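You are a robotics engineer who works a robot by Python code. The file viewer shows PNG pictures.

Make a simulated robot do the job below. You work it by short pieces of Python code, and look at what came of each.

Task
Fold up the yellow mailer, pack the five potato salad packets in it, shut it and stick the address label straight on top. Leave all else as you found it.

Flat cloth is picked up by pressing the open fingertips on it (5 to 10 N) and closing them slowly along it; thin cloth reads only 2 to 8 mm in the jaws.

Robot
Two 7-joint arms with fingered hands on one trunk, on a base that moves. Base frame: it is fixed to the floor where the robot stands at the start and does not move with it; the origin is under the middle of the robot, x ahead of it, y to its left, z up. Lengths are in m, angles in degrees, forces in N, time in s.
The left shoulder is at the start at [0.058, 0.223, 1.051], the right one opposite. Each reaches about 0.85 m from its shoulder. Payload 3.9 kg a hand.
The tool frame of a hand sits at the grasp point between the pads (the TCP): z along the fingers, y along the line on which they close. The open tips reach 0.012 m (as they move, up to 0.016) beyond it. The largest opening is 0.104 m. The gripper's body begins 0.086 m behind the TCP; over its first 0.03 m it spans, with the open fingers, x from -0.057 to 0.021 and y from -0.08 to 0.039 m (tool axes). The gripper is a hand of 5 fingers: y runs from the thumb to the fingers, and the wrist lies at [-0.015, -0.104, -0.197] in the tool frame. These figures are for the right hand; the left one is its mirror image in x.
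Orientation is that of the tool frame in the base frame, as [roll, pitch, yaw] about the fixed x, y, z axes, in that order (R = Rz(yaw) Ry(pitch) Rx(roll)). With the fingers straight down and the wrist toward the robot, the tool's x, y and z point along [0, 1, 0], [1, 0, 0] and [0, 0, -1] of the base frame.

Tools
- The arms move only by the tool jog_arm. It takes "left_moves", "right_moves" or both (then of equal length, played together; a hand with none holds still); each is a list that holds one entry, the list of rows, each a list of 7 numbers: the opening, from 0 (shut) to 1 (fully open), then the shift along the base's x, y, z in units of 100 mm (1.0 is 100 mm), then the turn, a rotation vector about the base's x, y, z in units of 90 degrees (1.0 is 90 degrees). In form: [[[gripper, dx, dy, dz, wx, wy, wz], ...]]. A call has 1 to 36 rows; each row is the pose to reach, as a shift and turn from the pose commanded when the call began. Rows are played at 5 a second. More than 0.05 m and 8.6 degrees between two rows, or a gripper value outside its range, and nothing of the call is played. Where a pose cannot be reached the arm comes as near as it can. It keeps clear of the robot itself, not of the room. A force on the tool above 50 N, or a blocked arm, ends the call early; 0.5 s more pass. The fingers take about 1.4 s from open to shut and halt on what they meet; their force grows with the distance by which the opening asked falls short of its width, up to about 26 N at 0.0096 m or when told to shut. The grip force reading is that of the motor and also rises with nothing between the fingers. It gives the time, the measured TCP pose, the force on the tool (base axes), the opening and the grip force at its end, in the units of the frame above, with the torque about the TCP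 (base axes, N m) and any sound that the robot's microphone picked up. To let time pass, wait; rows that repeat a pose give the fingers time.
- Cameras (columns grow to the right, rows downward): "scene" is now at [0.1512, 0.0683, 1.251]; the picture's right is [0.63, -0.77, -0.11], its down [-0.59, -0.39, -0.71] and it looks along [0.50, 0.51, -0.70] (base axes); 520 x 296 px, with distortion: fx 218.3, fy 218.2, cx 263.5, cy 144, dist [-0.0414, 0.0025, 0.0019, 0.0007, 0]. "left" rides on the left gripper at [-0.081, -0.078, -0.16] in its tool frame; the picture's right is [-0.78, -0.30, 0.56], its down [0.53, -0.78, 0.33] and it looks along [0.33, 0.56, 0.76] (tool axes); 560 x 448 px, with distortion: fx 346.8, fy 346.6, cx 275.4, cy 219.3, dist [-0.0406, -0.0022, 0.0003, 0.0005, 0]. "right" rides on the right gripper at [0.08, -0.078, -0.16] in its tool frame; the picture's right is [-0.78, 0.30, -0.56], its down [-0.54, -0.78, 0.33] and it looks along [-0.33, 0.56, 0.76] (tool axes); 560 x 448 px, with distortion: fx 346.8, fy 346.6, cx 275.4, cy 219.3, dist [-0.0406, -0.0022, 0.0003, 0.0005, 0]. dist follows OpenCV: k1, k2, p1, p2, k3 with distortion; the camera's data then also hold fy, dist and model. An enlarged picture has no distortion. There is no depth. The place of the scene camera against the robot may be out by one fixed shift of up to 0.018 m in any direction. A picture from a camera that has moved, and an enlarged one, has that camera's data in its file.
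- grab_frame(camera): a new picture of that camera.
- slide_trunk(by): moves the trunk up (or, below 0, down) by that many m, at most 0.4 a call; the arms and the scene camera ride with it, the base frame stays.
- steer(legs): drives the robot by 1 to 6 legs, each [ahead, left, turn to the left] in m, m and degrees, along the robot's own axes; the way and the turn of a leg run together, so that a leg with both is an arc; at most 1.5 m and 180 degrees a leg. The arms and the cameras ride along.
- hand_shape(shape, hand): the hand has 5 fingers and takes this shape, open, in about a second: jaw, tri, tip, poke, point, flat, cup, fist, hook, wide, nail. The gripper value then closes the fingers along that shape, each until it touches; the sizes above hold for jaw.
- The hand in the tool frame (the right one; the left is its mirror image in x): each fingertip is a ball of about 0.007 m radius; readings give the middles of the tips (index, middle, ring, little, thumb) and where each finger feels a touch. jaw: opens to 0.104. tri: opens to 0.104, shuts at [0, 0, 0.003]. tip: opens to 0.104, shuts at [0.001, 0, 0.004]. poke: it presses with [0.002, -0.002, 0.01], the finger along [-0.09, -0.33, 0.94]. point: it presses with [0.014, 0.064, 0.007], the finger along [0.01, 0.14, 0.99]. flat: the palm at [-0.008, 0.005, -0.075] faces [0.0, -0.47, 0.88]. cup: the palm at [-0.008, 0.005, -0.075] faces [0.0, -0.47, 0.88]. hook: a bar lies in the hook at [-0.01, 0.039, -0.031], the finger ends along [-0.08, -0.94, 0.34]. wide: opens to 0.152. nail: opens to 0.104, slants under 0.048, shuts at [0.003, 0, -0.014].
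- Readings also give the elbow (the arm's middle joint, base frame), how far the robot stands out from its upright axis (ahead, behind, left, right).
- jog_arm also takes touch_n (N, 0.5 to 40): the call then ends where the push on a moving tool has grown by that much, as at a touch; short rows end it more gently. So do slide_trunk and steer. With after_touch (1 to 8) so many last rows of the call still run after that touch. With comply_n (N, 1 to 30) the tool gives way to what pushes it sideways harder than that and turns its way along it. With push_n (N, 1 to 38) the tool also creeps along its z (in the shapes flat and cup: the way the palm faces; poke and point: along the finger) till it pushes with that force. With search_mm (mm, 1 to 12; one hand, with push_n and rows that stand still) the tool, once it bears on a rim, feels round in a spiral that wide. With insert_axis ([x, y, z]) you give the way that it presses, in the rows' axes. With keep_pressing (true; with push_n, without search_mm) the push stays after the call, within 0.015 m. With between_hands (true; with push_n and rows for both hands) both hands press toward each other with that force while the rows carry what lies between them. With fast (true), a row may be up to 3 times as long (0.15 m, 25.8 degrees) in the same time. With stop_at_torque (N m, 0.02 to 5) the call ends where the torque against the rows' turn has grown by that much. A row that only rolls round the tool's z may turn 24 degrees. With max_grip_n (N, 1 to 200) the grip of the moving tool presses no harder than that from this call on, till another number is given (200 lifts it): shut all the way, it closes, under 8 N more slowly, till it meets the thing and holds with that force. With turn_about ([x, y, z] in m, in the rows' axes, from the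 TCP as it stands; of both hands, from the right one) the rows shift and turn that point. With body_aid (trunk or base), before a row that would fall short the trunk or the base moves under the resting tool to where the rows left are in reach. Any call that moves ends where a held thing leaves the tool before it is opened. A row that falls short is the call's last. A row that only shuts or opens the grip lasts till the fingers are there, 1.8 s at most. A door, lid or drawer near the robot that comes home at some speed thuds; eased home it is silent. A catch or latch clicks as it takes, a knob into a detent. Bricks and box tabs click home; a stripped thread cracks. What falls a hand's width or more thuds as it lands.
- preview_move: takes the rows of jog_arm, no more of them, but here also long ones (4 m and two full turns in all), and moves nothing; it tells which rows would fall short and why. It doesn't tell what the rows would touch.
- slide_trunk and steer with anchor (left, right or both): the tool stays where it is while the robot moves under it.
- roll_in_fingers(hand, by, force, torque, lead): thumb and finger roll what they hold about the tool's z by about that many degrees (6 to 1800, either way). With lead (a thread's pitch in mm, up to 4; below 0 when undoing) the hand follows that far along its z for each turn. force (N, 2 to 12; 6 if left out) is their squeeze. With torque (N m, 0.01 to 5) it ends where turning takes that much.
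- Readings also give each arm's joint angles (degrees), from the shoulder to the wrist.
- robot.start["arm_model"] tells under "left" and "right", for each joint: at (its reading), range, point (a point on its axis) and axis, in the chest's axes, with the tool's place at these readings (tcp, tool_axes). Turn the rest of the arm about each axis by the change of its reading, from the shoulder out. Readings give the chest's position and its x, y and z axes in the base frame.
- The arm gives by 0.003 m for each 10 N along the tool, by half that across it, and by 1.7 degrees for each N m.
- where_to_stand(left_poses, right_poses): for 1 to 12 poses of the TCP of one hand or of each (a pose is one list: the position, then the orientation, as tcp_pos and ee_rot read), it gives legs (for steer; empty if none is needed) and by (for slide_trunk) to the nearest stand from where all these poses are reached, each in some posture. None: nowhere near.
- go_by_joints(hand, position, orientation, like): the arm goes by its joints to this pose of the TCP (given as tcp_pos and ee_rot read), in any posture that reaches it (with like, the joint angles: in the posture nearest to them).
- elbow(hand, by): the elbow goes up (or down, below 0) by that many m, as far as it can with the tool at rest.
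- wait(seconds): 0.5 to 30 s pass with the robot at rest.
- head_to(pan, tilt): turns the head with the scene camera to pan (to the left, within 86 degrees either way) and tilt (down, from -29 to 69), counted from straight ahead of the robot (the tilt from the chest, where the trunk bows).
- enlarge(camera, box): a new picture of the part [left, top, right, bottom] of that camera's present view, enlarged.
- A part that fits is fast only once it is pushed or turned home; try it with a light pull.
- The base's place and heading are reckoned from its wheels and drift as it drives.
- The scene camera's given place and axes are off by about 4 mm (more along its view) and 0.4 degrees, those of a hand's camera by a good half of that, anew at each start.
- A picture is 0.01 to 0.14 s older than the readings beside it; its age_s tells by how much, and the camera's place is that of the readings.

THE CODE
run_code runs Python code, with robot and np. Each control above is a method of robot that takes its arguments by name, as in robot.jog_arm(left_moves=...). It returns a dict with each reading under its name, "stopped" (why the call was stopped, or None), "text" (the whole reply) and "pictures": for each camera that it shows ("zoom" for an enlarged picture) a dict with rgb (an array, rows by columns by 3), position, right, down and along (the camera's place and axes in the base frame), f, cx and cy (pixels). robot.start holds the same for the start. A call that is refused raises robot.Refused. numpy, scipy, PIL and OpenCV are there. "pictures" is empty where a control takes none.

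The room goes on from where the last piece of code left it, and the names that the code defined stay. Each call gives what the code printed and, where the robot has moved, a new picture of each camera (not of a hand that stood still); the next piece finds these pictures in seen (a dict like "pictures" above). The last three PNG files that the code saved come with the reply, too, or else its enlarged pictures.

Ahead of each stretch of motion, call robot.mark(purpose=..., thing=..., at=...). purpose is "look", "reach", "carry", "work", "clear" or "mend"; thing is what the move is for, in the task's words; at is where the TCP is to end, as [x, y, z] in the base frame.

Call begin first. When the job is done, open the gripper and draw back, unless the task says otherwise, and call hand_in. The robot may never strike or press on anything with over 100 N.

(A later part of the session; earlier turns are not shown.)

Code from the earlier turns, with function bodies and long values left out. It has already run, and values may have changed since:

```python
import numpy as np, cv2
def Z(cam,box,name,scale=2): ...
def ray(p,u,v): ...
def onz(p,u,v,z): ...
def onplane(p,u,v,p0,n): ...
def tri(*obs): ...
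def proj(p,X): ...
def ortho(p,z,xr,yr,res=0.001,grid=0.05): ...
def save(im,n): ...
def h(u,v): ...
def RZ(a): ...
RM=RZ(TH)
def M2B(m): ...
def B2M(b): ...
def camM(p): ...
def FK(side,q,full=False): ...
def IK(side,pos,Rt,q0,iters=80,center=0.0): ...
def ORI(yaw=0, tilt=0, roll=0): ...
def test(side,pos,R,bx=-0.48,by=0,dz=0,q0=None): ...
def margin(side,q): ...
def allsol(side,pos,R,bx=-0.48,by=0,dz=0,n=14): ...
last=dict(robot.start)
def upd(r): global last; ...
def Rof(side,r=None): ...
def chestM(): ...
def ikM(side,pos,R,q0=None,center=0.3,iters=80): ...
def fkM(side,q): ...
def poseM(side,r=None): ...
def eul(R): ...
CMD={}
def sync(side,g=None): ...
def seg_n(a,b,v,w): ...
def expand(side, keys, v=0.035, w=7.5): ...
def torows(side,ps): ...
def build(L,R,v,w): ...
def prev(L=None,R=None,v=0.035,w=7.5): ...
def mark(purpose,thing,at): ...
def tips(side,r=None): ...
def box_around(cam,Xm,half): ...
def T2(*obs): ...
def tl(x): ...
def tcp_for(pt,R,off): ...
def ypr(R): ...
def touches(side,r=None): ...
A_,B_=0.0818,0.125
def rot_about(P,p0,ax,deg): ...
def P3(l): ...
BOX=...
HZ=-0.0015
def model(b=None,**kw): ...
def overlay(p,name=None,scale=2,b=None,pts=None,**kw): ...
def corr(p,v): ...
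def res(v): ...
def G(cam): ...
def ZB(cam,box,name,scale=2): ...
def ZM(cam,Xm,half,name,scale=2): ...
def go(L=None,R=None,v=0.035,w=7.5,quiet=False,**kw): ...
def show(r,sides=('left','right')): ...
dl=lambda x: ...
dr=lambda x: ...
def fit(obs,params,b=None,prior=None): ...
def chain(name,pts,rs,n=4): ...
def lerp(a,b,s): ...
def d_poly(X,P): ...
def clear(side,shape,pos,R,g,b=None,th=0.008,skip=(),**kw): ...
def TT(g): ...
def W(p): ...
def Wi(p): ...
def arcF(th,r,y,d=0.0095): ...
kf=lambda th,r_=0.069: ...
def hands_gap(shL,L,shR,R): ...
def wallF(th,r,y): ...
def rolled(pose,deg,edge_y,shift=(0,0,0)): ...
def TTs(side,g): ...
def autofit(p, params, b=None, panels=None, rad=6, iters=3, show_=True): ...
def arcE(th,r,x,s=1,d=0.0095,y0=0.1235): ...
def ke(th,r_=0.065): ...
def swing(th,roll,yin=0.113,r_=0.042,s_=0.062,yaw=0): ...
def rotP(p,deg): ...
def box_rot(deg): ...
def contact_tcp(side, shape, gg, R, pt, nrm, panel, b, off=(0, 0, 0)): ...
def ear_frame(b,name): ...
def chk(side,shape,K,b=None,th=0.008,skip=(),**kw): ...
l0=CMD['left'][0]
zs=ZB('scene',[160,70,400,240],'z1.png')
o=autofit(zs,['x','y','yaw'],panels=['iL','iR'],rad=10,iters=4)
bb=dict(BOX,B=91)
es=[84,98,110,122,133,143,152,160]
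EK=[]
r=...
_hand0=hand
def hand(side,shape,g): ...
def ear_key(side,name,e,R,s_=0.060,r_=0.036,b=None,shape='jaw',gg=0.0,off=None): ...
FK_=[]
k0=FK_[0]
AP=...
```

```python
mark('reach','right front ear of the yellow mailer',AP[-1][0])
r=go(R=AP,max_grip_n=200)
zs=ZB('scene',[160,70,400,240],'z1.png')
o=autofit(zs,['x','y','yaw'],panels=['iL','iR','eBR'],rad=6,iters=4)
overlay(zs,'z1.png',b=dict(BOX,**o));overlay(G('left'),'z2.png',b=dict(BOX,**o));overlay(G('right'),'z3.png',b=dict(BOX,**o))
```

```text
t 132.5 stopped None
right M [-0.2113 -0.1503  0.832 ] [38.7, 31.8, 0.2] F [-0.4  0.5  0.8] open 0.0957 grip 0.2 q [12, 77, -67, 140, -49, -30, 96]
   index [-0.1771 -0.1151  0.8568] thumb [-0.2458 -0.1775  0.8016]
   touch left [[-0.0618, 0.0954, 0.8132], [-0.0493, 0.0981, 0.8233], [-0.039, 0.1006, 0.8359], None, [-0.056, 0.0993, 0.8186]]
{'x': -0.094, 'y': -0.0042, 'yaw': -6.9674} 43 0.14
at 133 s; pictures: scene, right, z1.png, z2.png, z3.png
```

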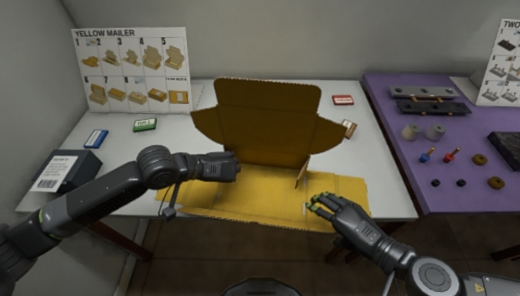

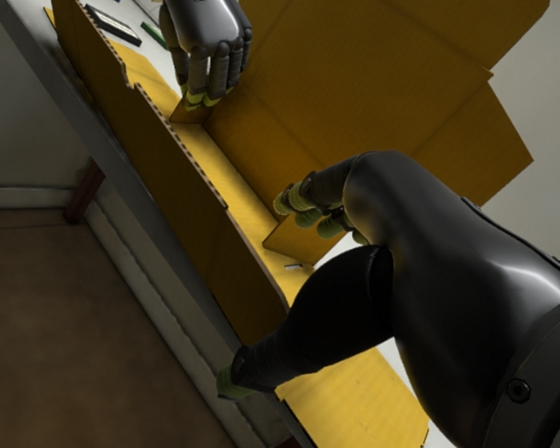

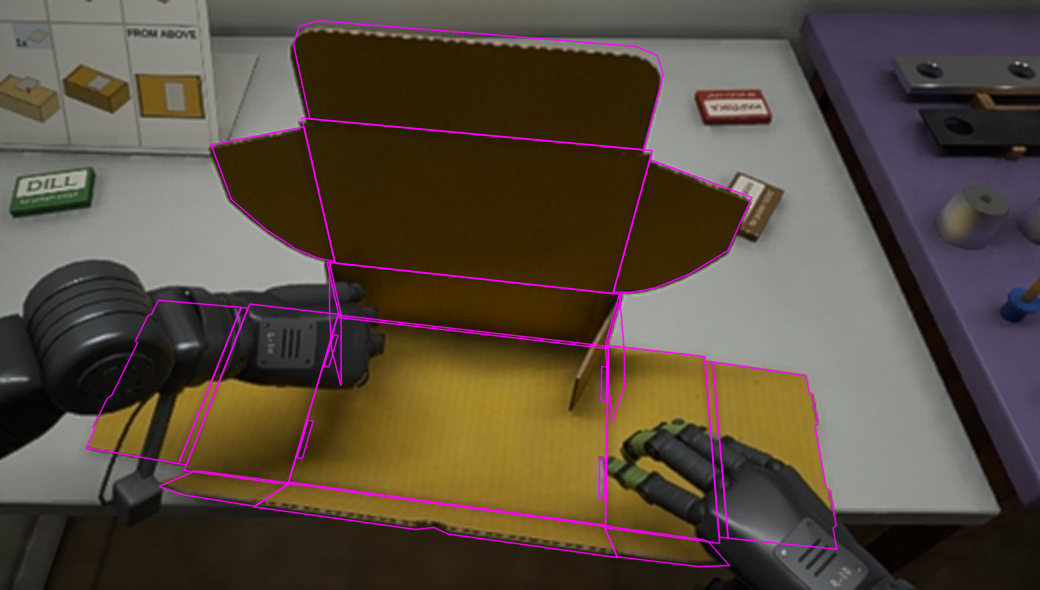

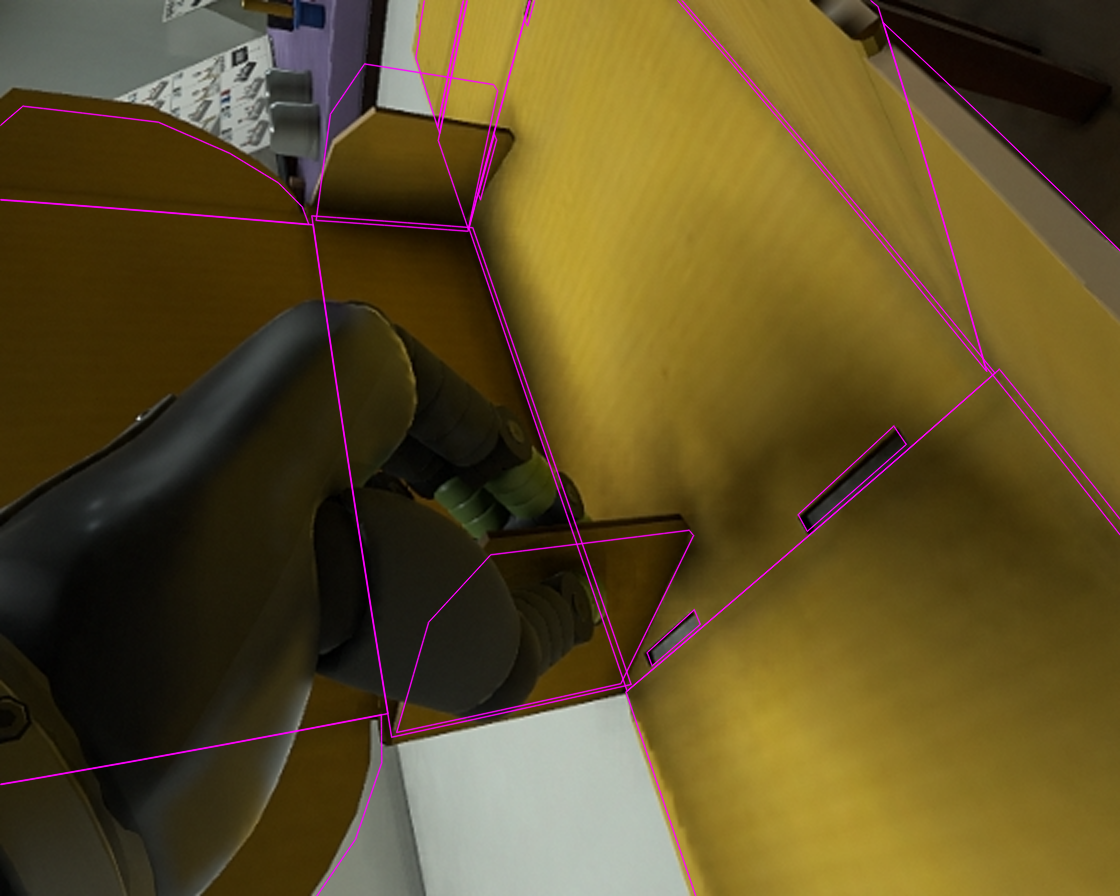

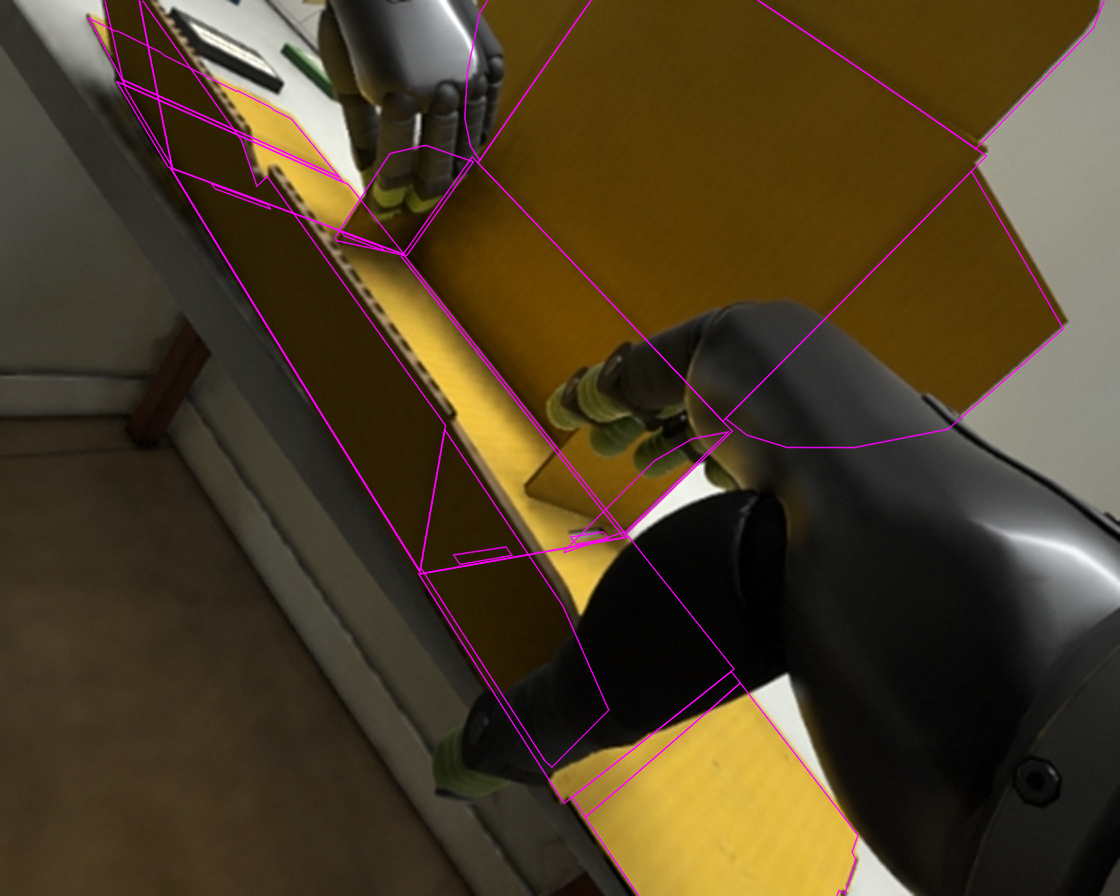

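```python
BOX.update(o);BOX.update(eBR=112,F=58)
FK_=[]
for e,F in[(0,58),(8,64),(22,67),(38,68),(54,68),(70,68),(86,67),(102,66),(116,65),(127,64),(136,63)]:
    R_=ORI(BOX['yaw']+45+e*0.15,32)
    k,who,b_=ear_key('right','eFR',e,R_,b=dict(BOX,F=F),r_=0.038,s_=0.060,gg=0.9,off=(0,-0.054,0.002));FK_.append(k)
print(clear('right','jaw',*k[:3],b=b_,th=0.012),hands_gap('jaw',CMD['left'],'jaw',k))
mark('work','fold in the right front ear of the yellow mailer',FK_[5][0])
r=go(R=FK_[:6])
zs=ZB('scene',[200,130,380,240],'z1.png');overlay(zs,'z1.png',F=68,eFR=70);overlay(G('right'),'z3.png',F=68,eFR=70)
```

```text
{'eFR': ('thtip', 2)} ('mbase', 'ixtip', 55)
  off right [-0.0012 -0.0021 -0.0002] 0.5
t 134.8 stopped None
right M [-0.1313 -0.1184  0.8693] [48.3, 31.6, 0.2] F [-0.7 -0.3 -0.7] open 0.0947 grip 0.0 q [44, 71, -78, 132, -6, -16, 67]
   index [-0.1035 -0.0778  0.894 ] thumb [-0.1609 -0.1511  0.839 ]
   touch left [[-0.062, 0.0949, 0.8134], [-0.0501, 0.0966, 0.8229], [-0.0381, 0.0996, 0.8364], None, [-0.0559, 0.0997, 0.818]]
   touch right [None, None, None, None, [-0.1572, -0.1465, 0.8386]]
at 135 s; pictures: scene, right, z1.png, z3.png
```

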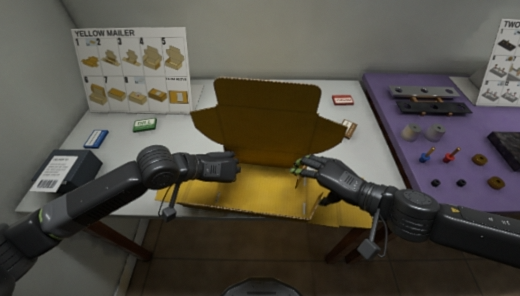

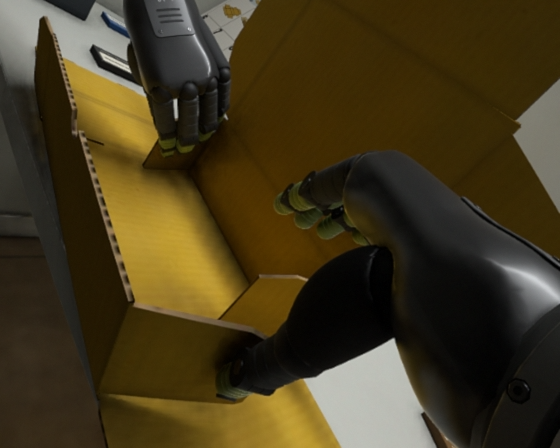

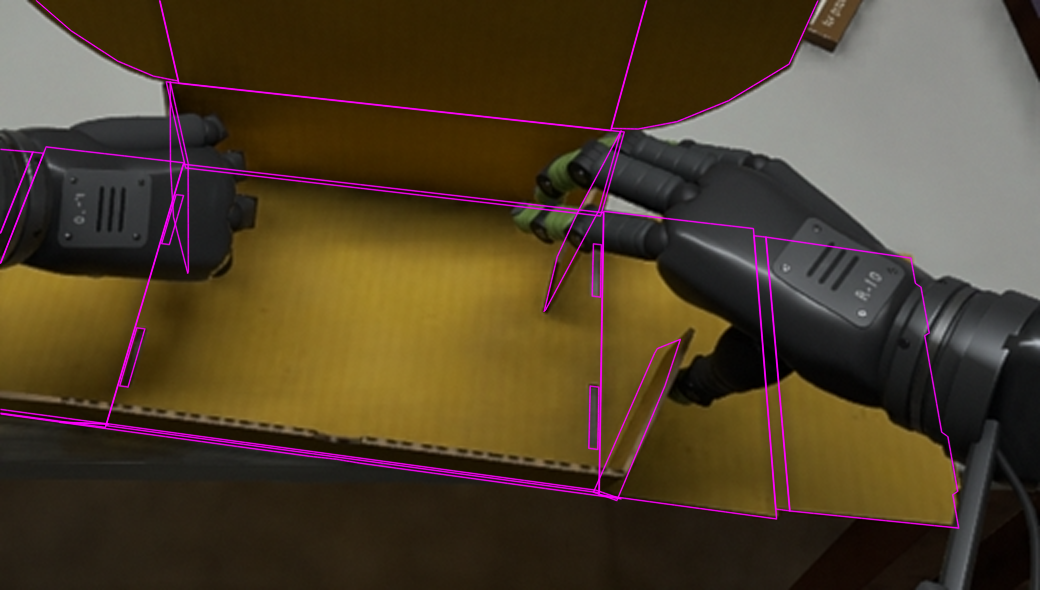

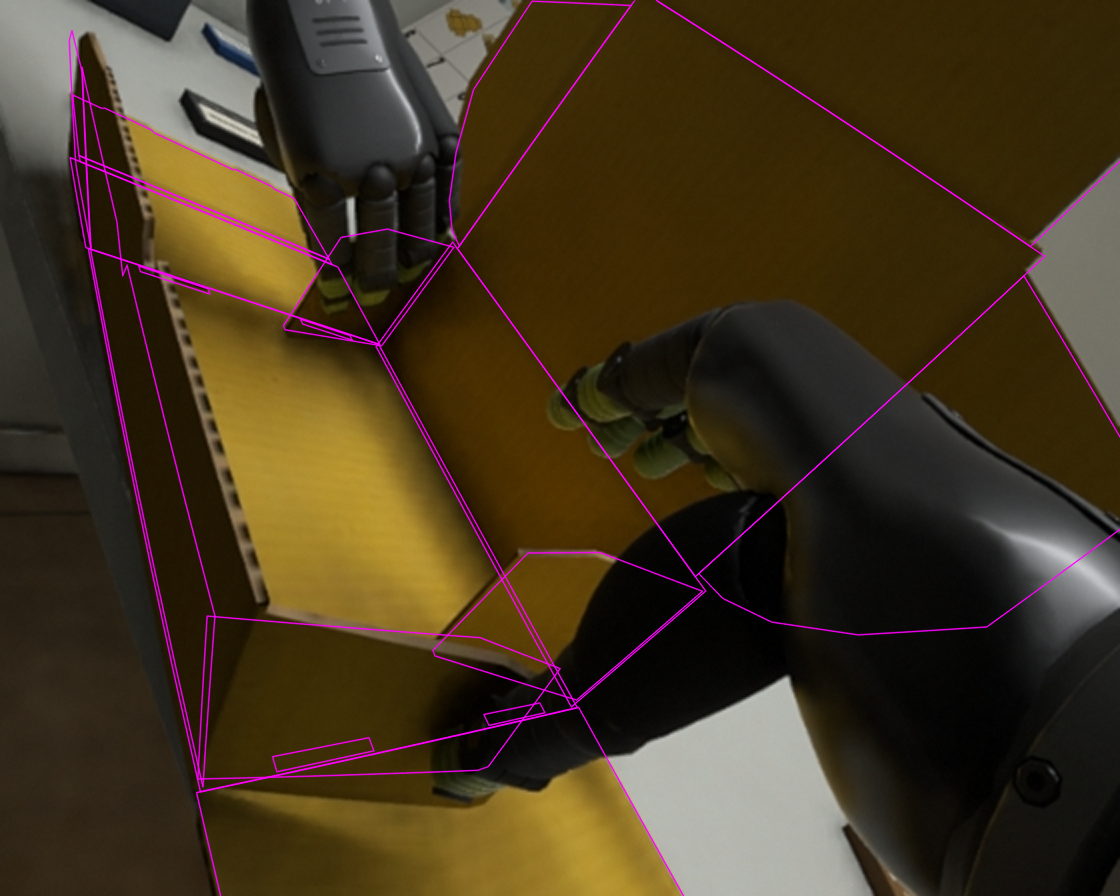

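```python
import time, inspect
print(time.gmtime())
print(BOX)
for s in ('left','right'):
    print(s, poseM(s))
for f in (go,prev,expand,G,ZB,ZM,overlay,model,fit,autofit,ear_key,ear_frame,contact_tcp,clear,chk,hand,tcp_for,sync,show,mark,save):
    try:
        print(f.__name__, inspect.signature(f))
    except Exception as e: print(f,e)
ps=G('scene'); pl=G('left'); pr=G('right')
overlay(ps,'o_s'); overlay(pl,'o_l'); overlay(pr,'o_r')
print(FK_)
```

```text
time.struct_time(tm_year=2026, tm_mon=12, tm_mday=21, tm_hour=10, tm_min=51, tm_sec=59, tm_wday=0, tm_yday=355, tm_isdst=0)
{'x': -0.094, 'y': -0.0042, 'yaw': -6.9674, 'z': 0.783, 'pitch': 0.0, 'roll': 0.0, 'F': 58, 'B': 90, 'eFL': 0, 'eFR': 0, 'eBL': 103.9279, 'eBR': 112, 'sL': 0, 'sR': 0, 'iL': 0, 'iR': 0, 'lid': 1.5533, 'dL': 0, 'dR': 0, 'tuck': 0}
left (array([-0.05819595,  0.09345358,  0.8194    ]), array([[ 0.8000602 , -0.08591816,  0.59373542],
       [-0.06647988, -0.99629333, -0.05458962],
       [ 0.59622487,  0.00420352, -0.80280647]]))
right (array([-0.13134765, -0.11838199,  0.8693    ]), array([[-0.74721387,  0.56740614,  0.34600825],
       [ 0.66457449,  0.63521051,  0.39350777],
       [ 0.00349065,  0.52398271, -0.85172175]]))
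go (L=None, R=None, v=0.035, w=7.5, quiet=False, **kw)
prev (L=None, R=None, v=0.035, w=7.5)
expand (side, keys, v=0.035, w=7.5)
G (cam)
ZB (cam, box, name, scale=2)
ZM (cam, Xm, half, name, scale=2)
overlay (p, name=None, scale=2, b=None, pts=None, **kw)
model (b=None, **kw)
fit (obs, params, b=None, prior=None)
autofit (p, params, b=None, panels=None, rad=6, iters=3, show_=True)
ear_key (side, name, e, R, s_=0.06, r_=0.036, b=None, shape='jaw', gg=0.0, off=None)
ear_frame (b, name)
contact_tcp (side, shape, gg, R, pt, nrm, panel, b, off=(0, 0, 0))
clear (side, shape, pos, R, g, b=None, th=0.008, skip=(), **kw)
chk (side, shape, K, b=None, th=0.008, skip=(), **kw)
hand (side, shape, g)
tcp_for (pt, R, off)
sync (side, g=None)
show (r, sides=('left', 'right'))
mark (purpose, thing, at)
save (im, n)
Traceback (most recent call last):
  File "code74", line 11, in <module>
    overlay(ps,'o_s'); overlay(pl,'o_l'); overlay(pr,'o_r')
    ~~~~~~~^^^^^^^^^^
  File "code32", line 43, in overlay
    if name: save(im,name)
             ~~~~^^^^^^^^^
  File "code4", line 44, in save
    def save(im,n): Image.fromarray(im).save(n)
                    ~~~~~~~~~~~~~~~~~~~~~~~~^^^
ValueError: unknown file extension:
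at 135 s; pictures: none, as the robot has not moved
```

```python
BOX['F']=77; BOX['eFR']=62
overlay(ps,'o_s.png'); overlay(pl,'o_l.png'); overlay(pr,'o_r.png')
for k in FK_: print(np.round(k[0],4), np.round(ypr(k[1]),1) if k[1] is not None else None, k[2:])
```

```text
[-0.1992 -0.1443  0.8365] [38. 32.  0.] (0.9, 1)
[-0.186  -0.1467  0.8458] [39.2 32.   0. ] (0.9, 1)
[-0.1684 -0.1461  0.8541] [41.3 32.   0. ] (0.9, 1)
[-0.1519 -0.1399  0.8607] [43.7 32.   0. ] (0.9, 1)
[-0.1397 -0.1299  0.8658] [46.1 32.  -0. ] (0.9, 1)
[-0.1301 -0.1163  0.8695] [48.5 32.   0. ] (0.9, 1)
[-0.1253 -0.0999  0.8724] [50.9 32.   0. ] (0.9, 1)
[-0.1245 -0.082   0.8736] [53.3 32.   0. ] (0.9, 1)
[-0.1276 -0.0662  0.8732] [55.4 32.   0. ] (0.9, 1)
[-0.1325 -0.0543  0.8718] [57.1 32.   0. ] (0.9, 1)
[-0.138  -0.0451  0.8699] [58.4 32.   0. ] (0.9, 1)
at 135 s; pictures: o_s.png, o_l.png, o_r.png
```

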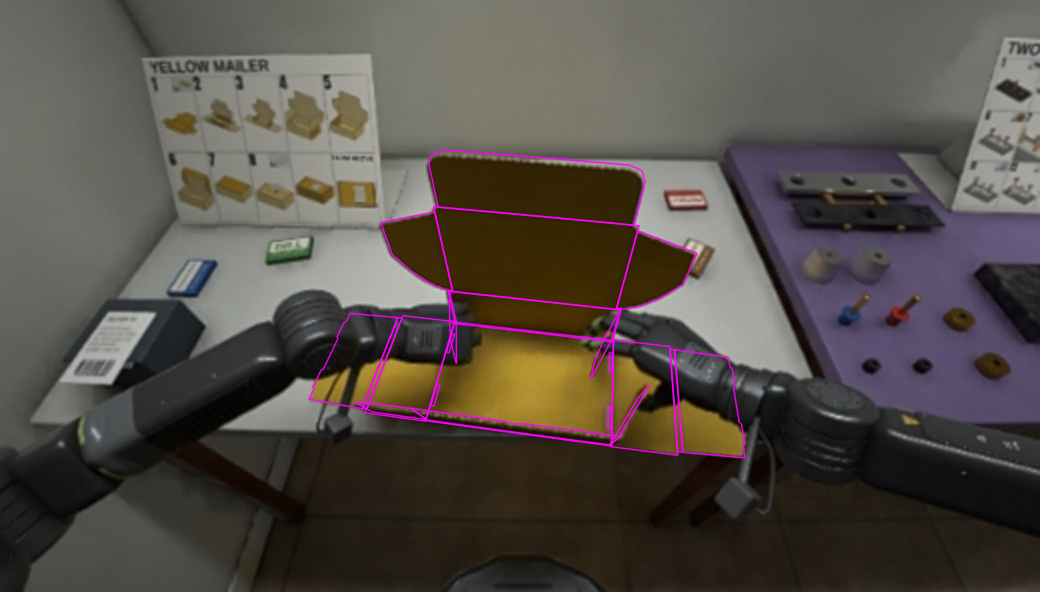

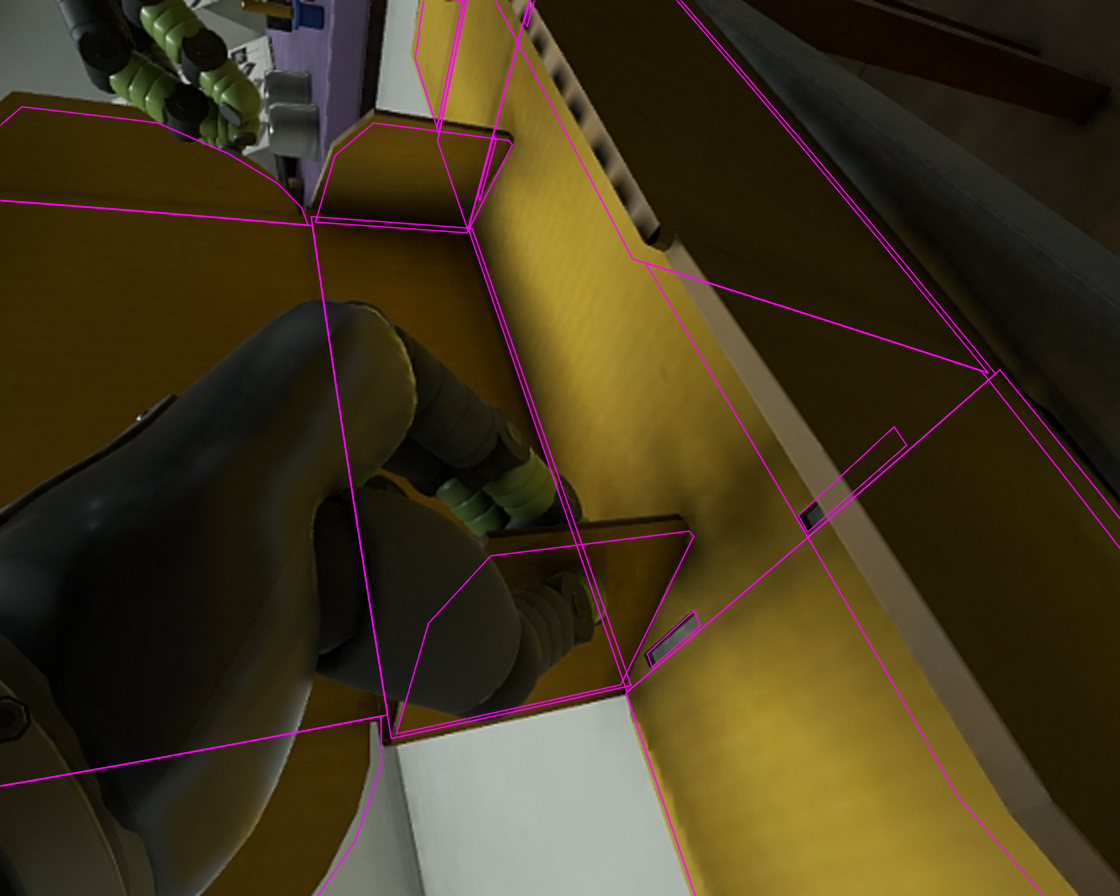

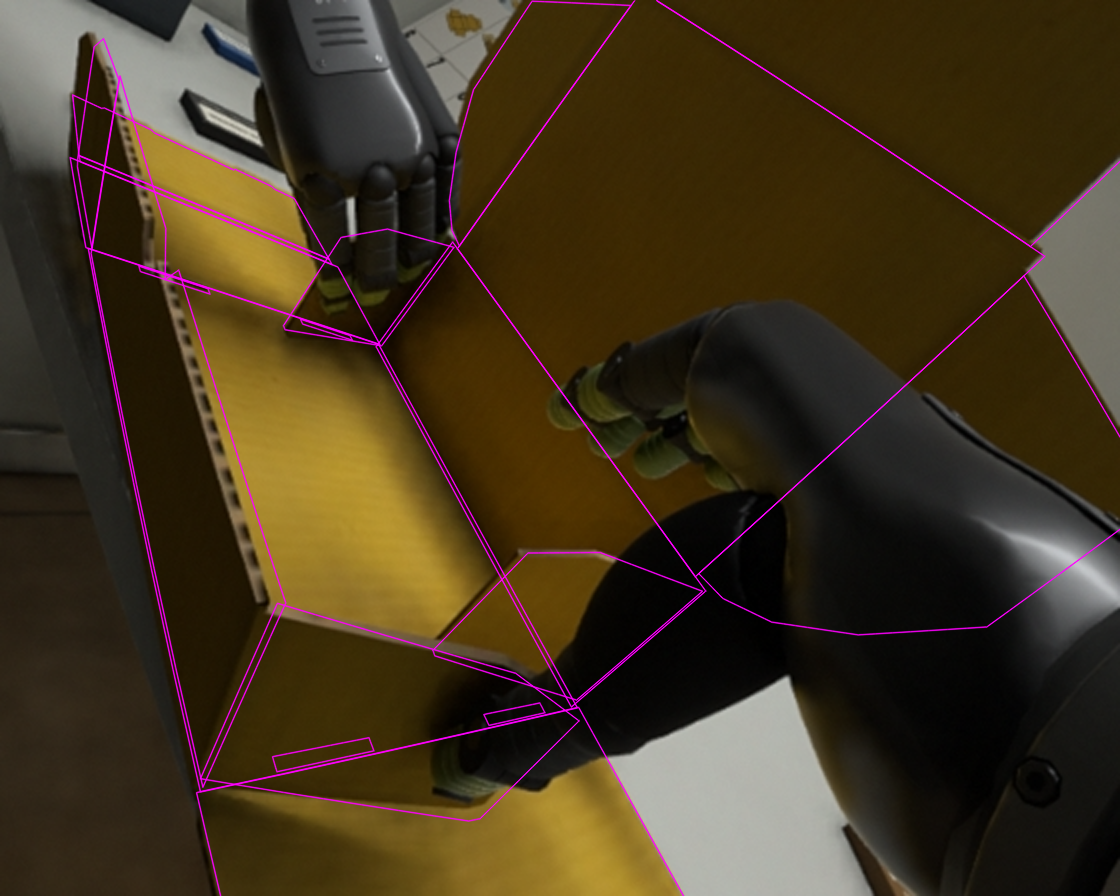

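```python
b=autofit(pr,['F','eFR'],dict(BOX),['front','eFR'],rad=10)
print(b)
try:
    overlay(pr,'o_r.png',b=b)
except Exception as e: print(e)
print(tips('right'))
print(last['right_contact_force'], last['left_contact_force'])
```

```text
{'F': 73.301, 'eFR': 62.0} 1 0.0
{'F': 73.301, 'eFR': 62.0}
'B'
[[-0.1034651  -0.07783252  0.89396078]
 [-0.09059238 -0.0905966   0.89434976]
 [-0.07911602 -0.10329302  0.89807724]
 [-0.07473234 -0.12040215  0.91120854]
 [-0.16086236 -0.15110684  0.83902037]]
[-0.5, -0.6, -0.7] [0.8, 0.8, 9.8]
at 135 s; pictures: none, as the robot has not moved
```

```python
ZB('right',[80,260,320,440],'z1.png')
```

```text
at 135 s; pictures: z1.png
```

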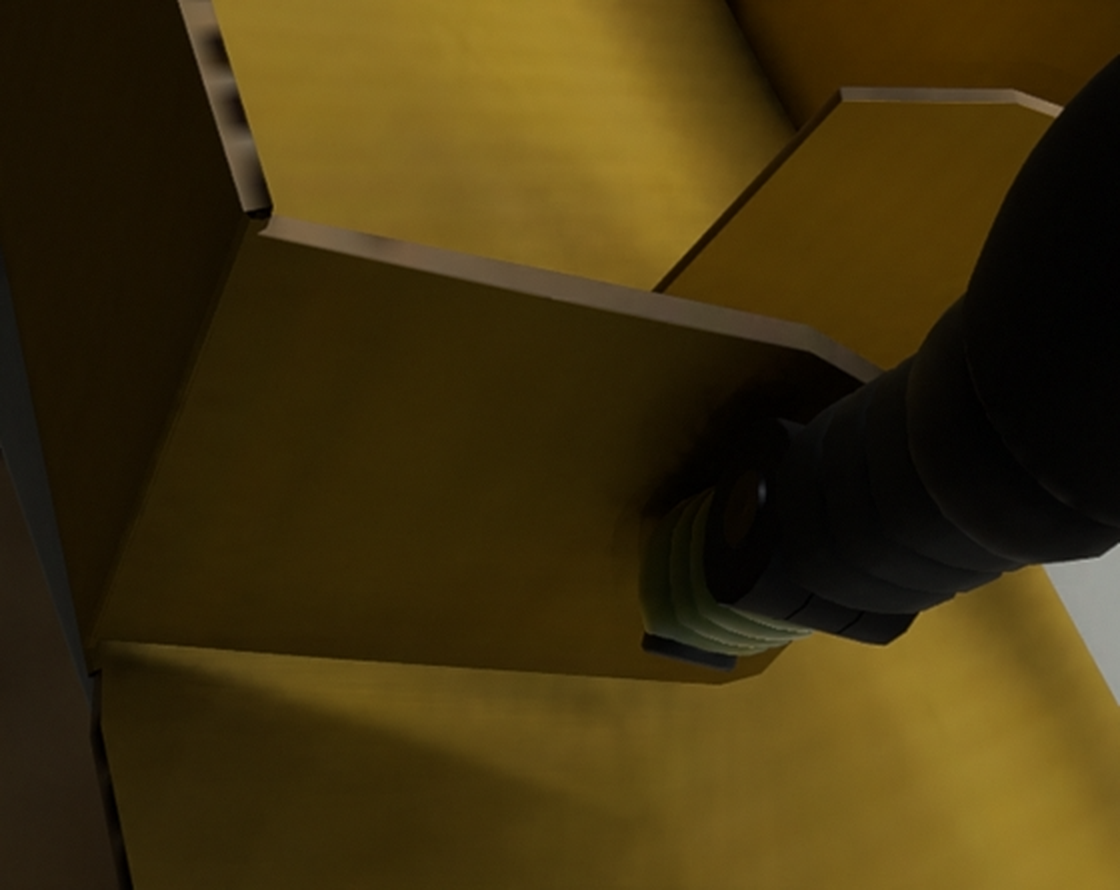

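```python
z=ZB('right',[80,260,320,440],'z1.png')
o=fit([(z,(272,212),'front',5),(z,(810,328),'eFR',4),(z,(755,678),'eFR',2),(z,(842,92),'eBR',3)],['F','eFR','eBR'])
b=dict(BOX);b.update(o)
overlay(z,'z1.png',b=b)
print(clear('right','jaw',*poseM('right'),0.9,b=b))
```

```text
{'F': 74.8813, 'eFR': 64.813, 'eBR': 112.9612} res [-0.3  1.9  3.2  6.7  0.8 -5.4  8.9 -2. ]
{'eFR': ('thtip', 1)}
at 135 s; pictures: z1.png
```

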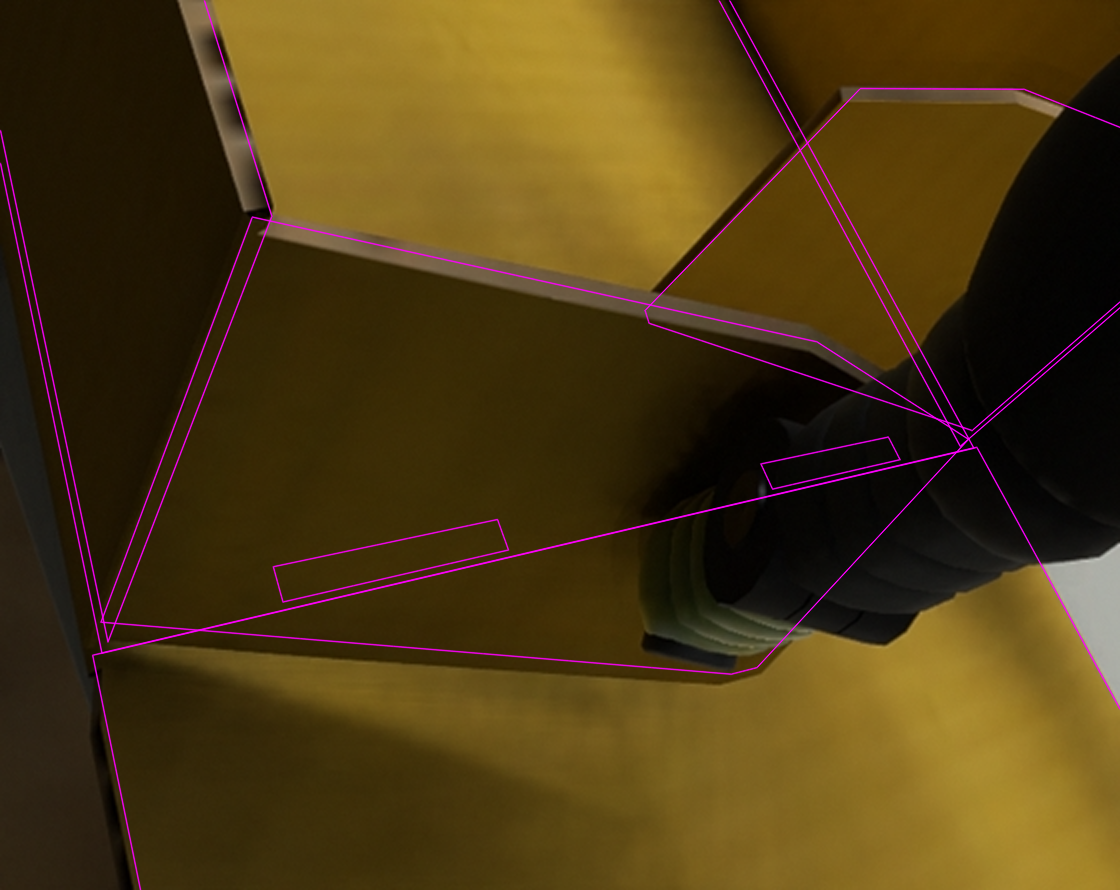

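```python
BOX.update(F=74.9,eFR=64.8,eBR=112.9)
def ear_at(side,shape,pos,R,g,name,b):
    N,P,r=hand(side,shape,g);X=P@R.T+pos
    for e in np.arange(175,0,-1.0):
        bb=dict(b);bb[name]=e
        Q=model(bb)[name];d=d_poly(X,Q)-r-0.002
        if d.min()<=0:
            o_,u,s,n=ear_frame(bb,name);c=X[d.argmin()]-o_
            return e,N[d.argmin()],round(c@u,3),round(c@s,3)
    return None
for F in (78,70,62,55):
    b=dict(BOX);b['F']=F
    print('F',F)
    for k in FK_[5:]:
        c=clear('right','jaw',k[0],k[1],0.9,b=b,skip=('eFR',))
        print('  ',ear_at('right','jaw',k[0],k[1],0.9,'eFR',b),c)
```

```text
F 78
   (np.float64(66.0), 'thtip', np.float64(0.046), np.float64(0.053)) {}
   (np.float64(84.0), 'thtip', np.float64(0.048), np.float64(0.052)) {}
   (np.float64(103.0), 'thtip', np.float64(0.049), np.float64(0.051)) {}
   (np.float64(120.0), 'thtip', np.float64(0.05), np.float64(0.05)) {}
   (np.float64(133.0), 'thtip', np.float64(0.049), np.float64(0.051)) {}
   (np.float64(144.0), 'thtip', np.float64(0.049), np.float64(0.051)) {}
F 70
   (np.float64(68.0), 'thtip', np.float64(0.039), np.float64(0.059)) {}
   (np.float64(85.0), 'thtip', np.float64(0.041), np.float64(0.058)) {}
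   (np.float64(101.0), 'thtip', np.float64(0.042), np.float64(0.057)) {}
   (np.float64(116.0), 'thtip', np.float64(0.043), np.float64(0.057)) {}
   (np.float64(129.0), 'thtip', np.float64(0.043), np.float64(0.056)) {}
   (np.float64(139.0), 'thtip', np.float64(0.043), np.float64(0.056)) {}
F 62
   (np.float64(70.0), 'thtip', np.float64(0.032), np.float64(0.064)) {}
   (np.float64(85.0), 'thtip', np.float64(0.032), np.float64(0.063)) {}
   (np.float64(100.0), 'thtip', np.float64(0.033), np.float64(0.063)) {}
   (np.float64(114.0), 'thtip', np.float64(0.035), np.float64(0.062)) {}
   (np.float64(125.0), 'thtip', np.float64(0.036), np.float64(0.062)) {}
   (np.float64(134.0), 'thtip', np.float64(0.037), np.float64(0.061)) {}
F 55
   (np.float64(71.0), 'thtip', np.float64(0.025), np.float64(0.067)) {}
   (np.float64(85.0), 'thtip', np.float64(0.024), np.float64(0.067)) {}
   (np.float64(100.0), 'thtip', np.float64(0.025), np.float64(0.067)) {}
   (np.float64(113.0), 'thtip', np.float64(0.027), np.float64(0.066)) {}
   (np.float64(123.0), 'thtip', np.float64(0.029), np.float64(0.065)) {}
   (np.float64(132.0), 'thtip', np.float64(0.031), np.float64(0.065)) {}
at 135 s; pictures: none, as the robot has not moved
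```

```python
print(HZ,A_,B_)
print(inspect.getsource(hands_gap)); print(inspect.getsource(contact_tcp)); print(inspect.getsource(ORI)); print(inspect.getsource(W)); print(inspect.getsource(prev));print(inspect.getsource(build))
def thj(g): return np.array([0,-(0.052*g+0.0068)-0.002*(1-g),0.0025])
def wall_key(F,R,r_,y_,g,b):
    b=dict(b);b['F']=F;b['eFR']=5
    a=np.radians(F);Rz_=RZ(b['yaw'])
    pt=np.array([b['x'],b['y'],b['z']])+Rz_@np.array([-A_-r_*np.cos(a),y_,HZ+r_*np.sin(a)])
    n=Rz_@np.array([-np.sin(a),0,-np.cos(a)])
    p,who=contact_tcp('right','jaw',g,R,pt,n,'front',b,thj(g))
    return (p,R,g,1),who,b
pL,RL=poseM('left')
for F,r_,yw,tl in [(62,0.068,48,36),(80,0.068,52,36),(95,0.067,56,35),(110,0.065,60,34),(125,0.063,63,32),(140,0.062,66,30),(153,0.062,68,28)]:
    k,who,b=wall_key(F,ORI(yw,tl),r_,-0.07,0.8,BOX)
    print(F,k[0].round(4),who,clear('right','jaw',k[0],k[1],0.8,b=b,th=0.012),hands_gap('jaw',(pL,RL,0),'jaw',k[:3]),clear('left','jaw',pL,RL,0,b=b,skip=('eBL',)))
```

```text
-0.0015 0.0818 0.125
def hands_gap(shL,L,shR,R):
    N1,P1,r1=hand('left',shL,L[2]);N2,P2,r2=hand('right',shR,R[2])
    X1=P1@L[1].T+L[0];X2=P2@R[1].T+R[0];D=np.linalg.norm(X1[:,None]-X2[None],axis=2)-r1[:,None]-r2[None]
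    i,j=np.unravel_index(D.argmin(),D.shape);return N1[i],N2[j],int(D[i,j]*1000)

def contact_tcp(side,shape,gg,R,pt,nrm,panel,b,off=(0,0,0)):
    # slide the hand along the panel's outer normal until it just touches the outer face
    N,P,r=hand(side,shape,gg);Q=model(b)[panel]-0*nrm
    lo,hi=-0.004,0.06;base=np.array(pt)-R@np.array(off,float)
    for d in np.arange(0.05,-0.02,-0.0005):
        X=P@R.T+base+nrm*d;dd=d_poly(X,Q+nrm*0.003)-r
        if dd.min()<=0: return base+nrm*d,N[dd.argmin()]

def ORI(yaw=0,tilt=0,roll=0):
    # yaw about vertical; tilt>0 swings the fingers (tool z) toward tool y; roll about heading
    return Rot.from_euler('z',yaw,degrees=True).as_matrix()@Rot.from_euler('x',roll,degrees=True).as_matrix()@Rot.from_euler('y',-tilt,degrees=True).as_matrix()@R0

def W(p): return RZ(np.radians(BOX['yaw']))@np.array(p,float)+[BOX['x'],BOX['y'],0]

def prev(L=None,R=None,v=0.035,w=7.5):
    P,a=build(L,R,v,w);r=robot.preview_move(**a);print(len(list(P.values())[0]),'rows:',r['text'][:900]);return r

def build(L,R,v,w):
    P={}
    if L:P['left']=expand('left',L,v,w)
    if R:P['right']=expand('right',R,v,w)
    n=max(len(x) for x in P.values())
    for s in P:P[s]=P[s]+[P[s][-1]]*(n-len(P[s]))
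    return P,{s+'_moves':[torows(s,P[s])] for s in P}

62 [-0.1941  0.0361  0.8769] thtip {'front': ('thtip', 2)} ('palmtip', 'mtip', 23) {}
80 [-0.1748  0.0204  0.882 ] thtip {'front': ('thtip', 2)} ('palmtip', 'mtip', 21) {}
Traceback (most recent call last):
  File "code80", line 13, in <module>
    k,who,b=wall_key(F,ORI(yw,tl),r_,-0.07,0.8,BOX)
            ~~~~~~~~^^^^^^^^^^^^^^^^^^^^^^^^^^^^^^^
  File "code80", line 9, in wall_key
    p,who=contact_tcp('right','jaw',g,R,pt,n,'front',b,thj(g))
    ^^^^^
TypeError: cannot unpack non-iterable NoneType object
at 135 s; pictures: none, as the robot has not moved
```

```python
def RB(b=None): return RZ(np.radians((b or BOX)['yaw']))
def LW(p,b=None):
    b=b or BOX;return RB(b)@np.array(p,float)+[b['x'],b['y'],b['z']]
def WL(p,b=None):
    b=b or BOX;return RB(b).T@(np.array(p,float)-[b['x'],b['y'],b['z']])
def wall_key(F,R,r_,y_,g,b):
    b=dict(b);b['F']=F;b['eFR']=5
    a=np.radians(F)
    pt=LW([-A_-r_*np.cos(a),y_,HZ+r_*np.sin(a)],b)
    n=RB(b)@np.array([-np.sin(a),0,np.cos(a)*-1])
    p,who=contact_tcp('right','jaw',g,R,pt,n,'front',b,thj(g))
    return (p,R,g,1),who,b
for F,r_,yw,tl in [(62,0.068,48,36),(80,0.068,52,36),(95,0.067,56,35),(110,0.065,60,34),(125,0.063,63,32),(140,0.062,66,30),(153,0.062,68,28)]:
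    k,who,b=wall_key(F,ORI(yw,tl),r_,-0.07,0.8,BOX)
    print(F,k[0].round(4),who,clear('right','jaw',k[0],k[1],0.8,b=b,th=0.012),hands_gap('jaw',(pL,RL,0),'jaw',k[:3]),clear('left','jaw',pL,RL,0,b=b,skip=('eBL',)))
```

```text
62 [-0.2005 -0.0304  0.8666] th0 {'front': ('th0', 2)} ('palmtip', 'ixtip', 73) {}
80 [-0.1808 -0.0313  0.8776] thtip {'front': ('thtip', 2)} ('palmtip', 'ixtip', 64) {}
95 [-0.1652 -0.0314  0.8791] thtip {'front': ('thtip', 2)} ('palmtip', 'ixtip', 58) {}
110 [-0.1505 -0.0316  0.875 ] thtip {'front': ('thtip', 2)} ('palmtip', 'ixtip', 52) {}
125 [-0.1365 -0.0316  0.866 ] thtip {'front': ('thtip', 2)} ('ixbase', 'ixtip', 46) {}
140 [-0.1253 -0.0314  0.8544] thtip {'front': ('thtip', 2)} ('ix2', 'ixtip', 42) {}
153 [-0.117  -0.0311  0.8423] thtip {'front': ('thtip', 2)} ('ix2', 'ixtip', 40) {}
at 135 s; pictures: none, as the robot has not moved
```

```python
WK=[wall_key(F,ORI(yw,tl),r_,-0.07,0.8,BOX)[0] for F,r_,yw,tl in [(52,0.066,46,37),(66,0.069,49,36),(81,0.069,52,36),(96,0.068,56,35),(110,0.066,60,34),(125,0.064,63,32),(140,0.062,66,30),(152,0.061,68,28)]]
b=dict(BOX,F=60,eFR=8)
K=[FK_[3],FK_[1],(FK_[0][0]+[-0.008,0.012,0.004],ORI(39,33),0.88,1),(np.array([-0.215,-0.085,0.85]),ORI(42,35),0.84),(WK[0][0],WK[0][1],0.8)]+WK[1:5]
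for k in K[:5]: print(k[0].round(4),clear('right','jaw',k[0],k[1],k[2],b=b,th=0.012))
for F in (100,125,153): print(clear('left','jaw',pL,RL,0,b=dict(BOX,F=F,eFR=5),th=0.03,skip=('eBL','back','bottom','lid','dL','table','sL')))
print(CMD['left'])
r=prev(R=K+WK[5:])
```

```text
[-0.1519 -0.1399  0.8607] {}
[-0.186  -0.1467  0.8458] {'eFR': ('th1', -3)}
[-0.2072 -0.1323  0.8405] {}
[-0.215 -0.085  0.85 ] {}
[-0.2101 -0.0304  0.8553] {}
{'front': ('palmtip', 23), 'eFL': ('thbase', 26), 'table': ('ixtip', 26)}
{'front': ('ix2', 13), 'eFL': ('th2', 14), 'table': ('ixtip', 26)}
{'front': ('ix1', 13), 'eFL': ('th1', 18), 'table': ('ixtip', 26)}
[array([-0.05786143,  0.09252186,  0.8147    ]), array([[ 0.79982327, -0.08732296,  0.59384968],
       [-0.0692722 , -0.99617907, -0.05318482],
       [ 0.59622487,  0.00140118, -0.80281625]]), 0.0]
14 rows: every row is in reach
right fingertips at the last pose, as now bent (base frame): [[0.527, 0.193, 0.866], [0.544, 0.194, 0.866], [0.561, 0.193, 0.869], [0.576, 0.185, 0.884], [0.539, 0.098, 0.816]]
at 135 s; pictures: scene
```

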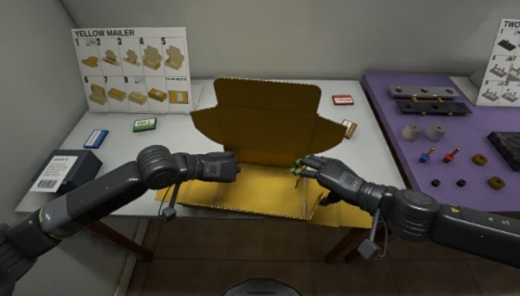

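```python
mark('work','front wall of the yellow mailer',WK[4][0])
r=go(L=[(CMD['left'][0]+[0,0,-0.003],None,0.0,2)],R=K)
print(r['stopped'])
ps=G('scene');pr=G('right')
overlay(ps,'o_s.png',F=110,eFR=5);overlay(pr,'o_r.png',F=110,eFR=5)
```

```text
off left [ 0.0011 -0.0002  0.0066] 0.3
  off right [-0.0021  0.0016  0.0029] 0.5
t 137.5 stopped None
left M [-0.0567  0.0923  0.8183] [-94.6, 0.3, 36.8] F [ 3.6 -0.1 12.7] open 0.0003 grip 26.4 q [38, 46, -57, 115, 55, -44, -51]
   index [-0.0598  0.0897  0.8118] thumb [-0.0554  0.1024  0.8168]
right M [-0.1523 -0.03    0.8789] [60.0, 34.0, 0.5] F [-4.7  0.2  3. ] open 0.0839 grip 0.1 q [53, 58, -86, 131, 3, -18, 56]
   index [-0.1362  0.0107  0.9029] thumb [-0.177  -0.063   0.8476]
   touch left [[-0.0597, 0.094, 0.8121], [-0.047, 0.0966, 0.8223], [-0.0363, 0.0997, 0.8349], None, [-0.0535, 0.0986, 0.8177]]
   touch right [None, None, None, None, [-0.1713, -0.0637, 0.8469]]
None
at 138 s; pictures: scene, right, o_s.png, o_r.png
```

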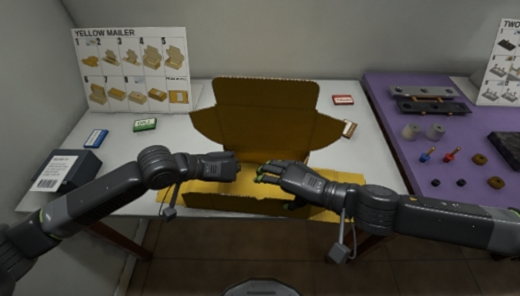

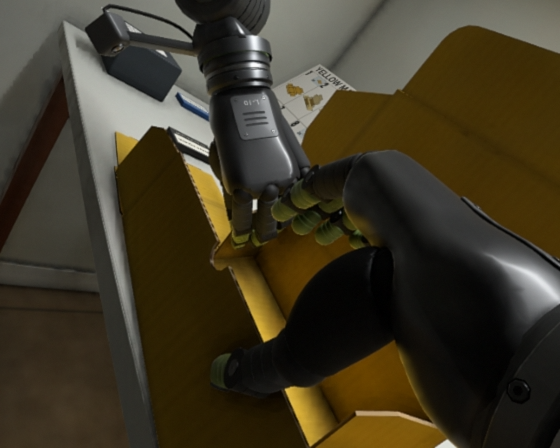

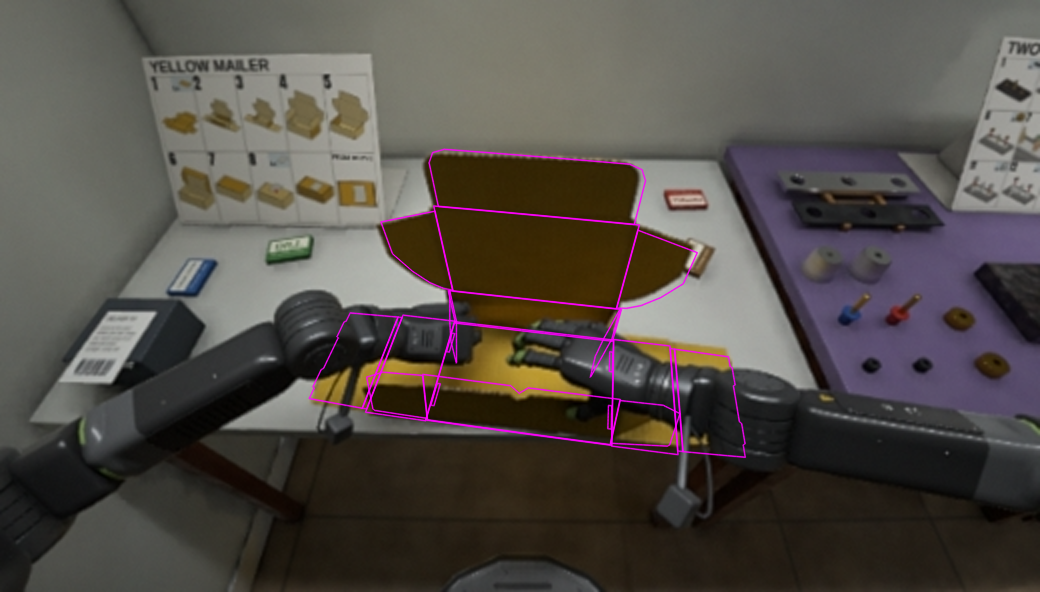

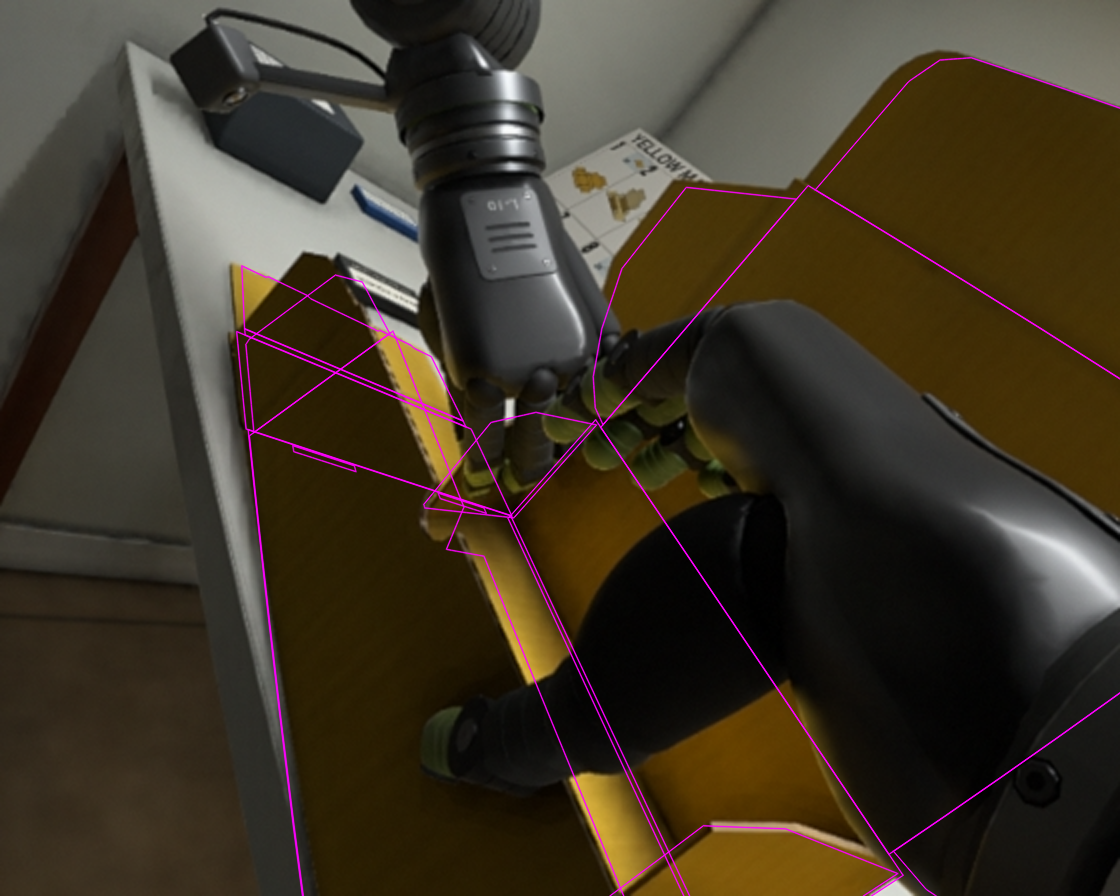

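```python
z=ZM('scene',[-0.17,-0.16,0.81],0.12,'z1.png')
pl=G('left');overlay(pl,'o_l.png',F=100,eFR=5)
b=dict(BOX,F=101,eFR=10)
o=autofit(ps,['x','y','yaw'],b,['sR','iR','sL','iL','lid','tuck','dL','dR'],rad=6)
```

```text
Traceback (most recent call last):
  File "code84", line 1, in <module>
    z=ZM('scene',[-0.17,-0.16,0.81],0.12,'z1.png')
  File "code34", line 10, in ZM
    return ZB(cam,[int(u-half),int(v-hh),int(u+half),int(v+hh)],name,scale)
  File "code34", line 6, in ZB
    p=camM(Z(cam,box,name,scale));return corr(p,SC) if cam=='scene' else p
           ~^^^^^^^^^^^^^^^^^^^^
  File "code2", line 2, in Z
    r=robot.enlarge(camera=cam,box=box)
Refused: the box must be [left, top, right, bottom]
at 138 s; pictures: none, as the robot has not moved
```

```python
z=ZM('scene',[-0.17,-0.16,0.81],45,'z1.png')
pl=G('left');overlay(pl,'o_l.png',F=100,eFR=5)
b=dict(BOX,F=101,eFR=10)
o=autofit(ps,['x','y','yaw'],b,['sR','iR','sL','iL','lid','tuck','dL','dR'],rad=6)
```

```text
{'x': -0.0895, 'y': -0.0021, 'yaw': -5.1938} 120 0.7
at 138 s; pictures: z1.png, o_l.png
```

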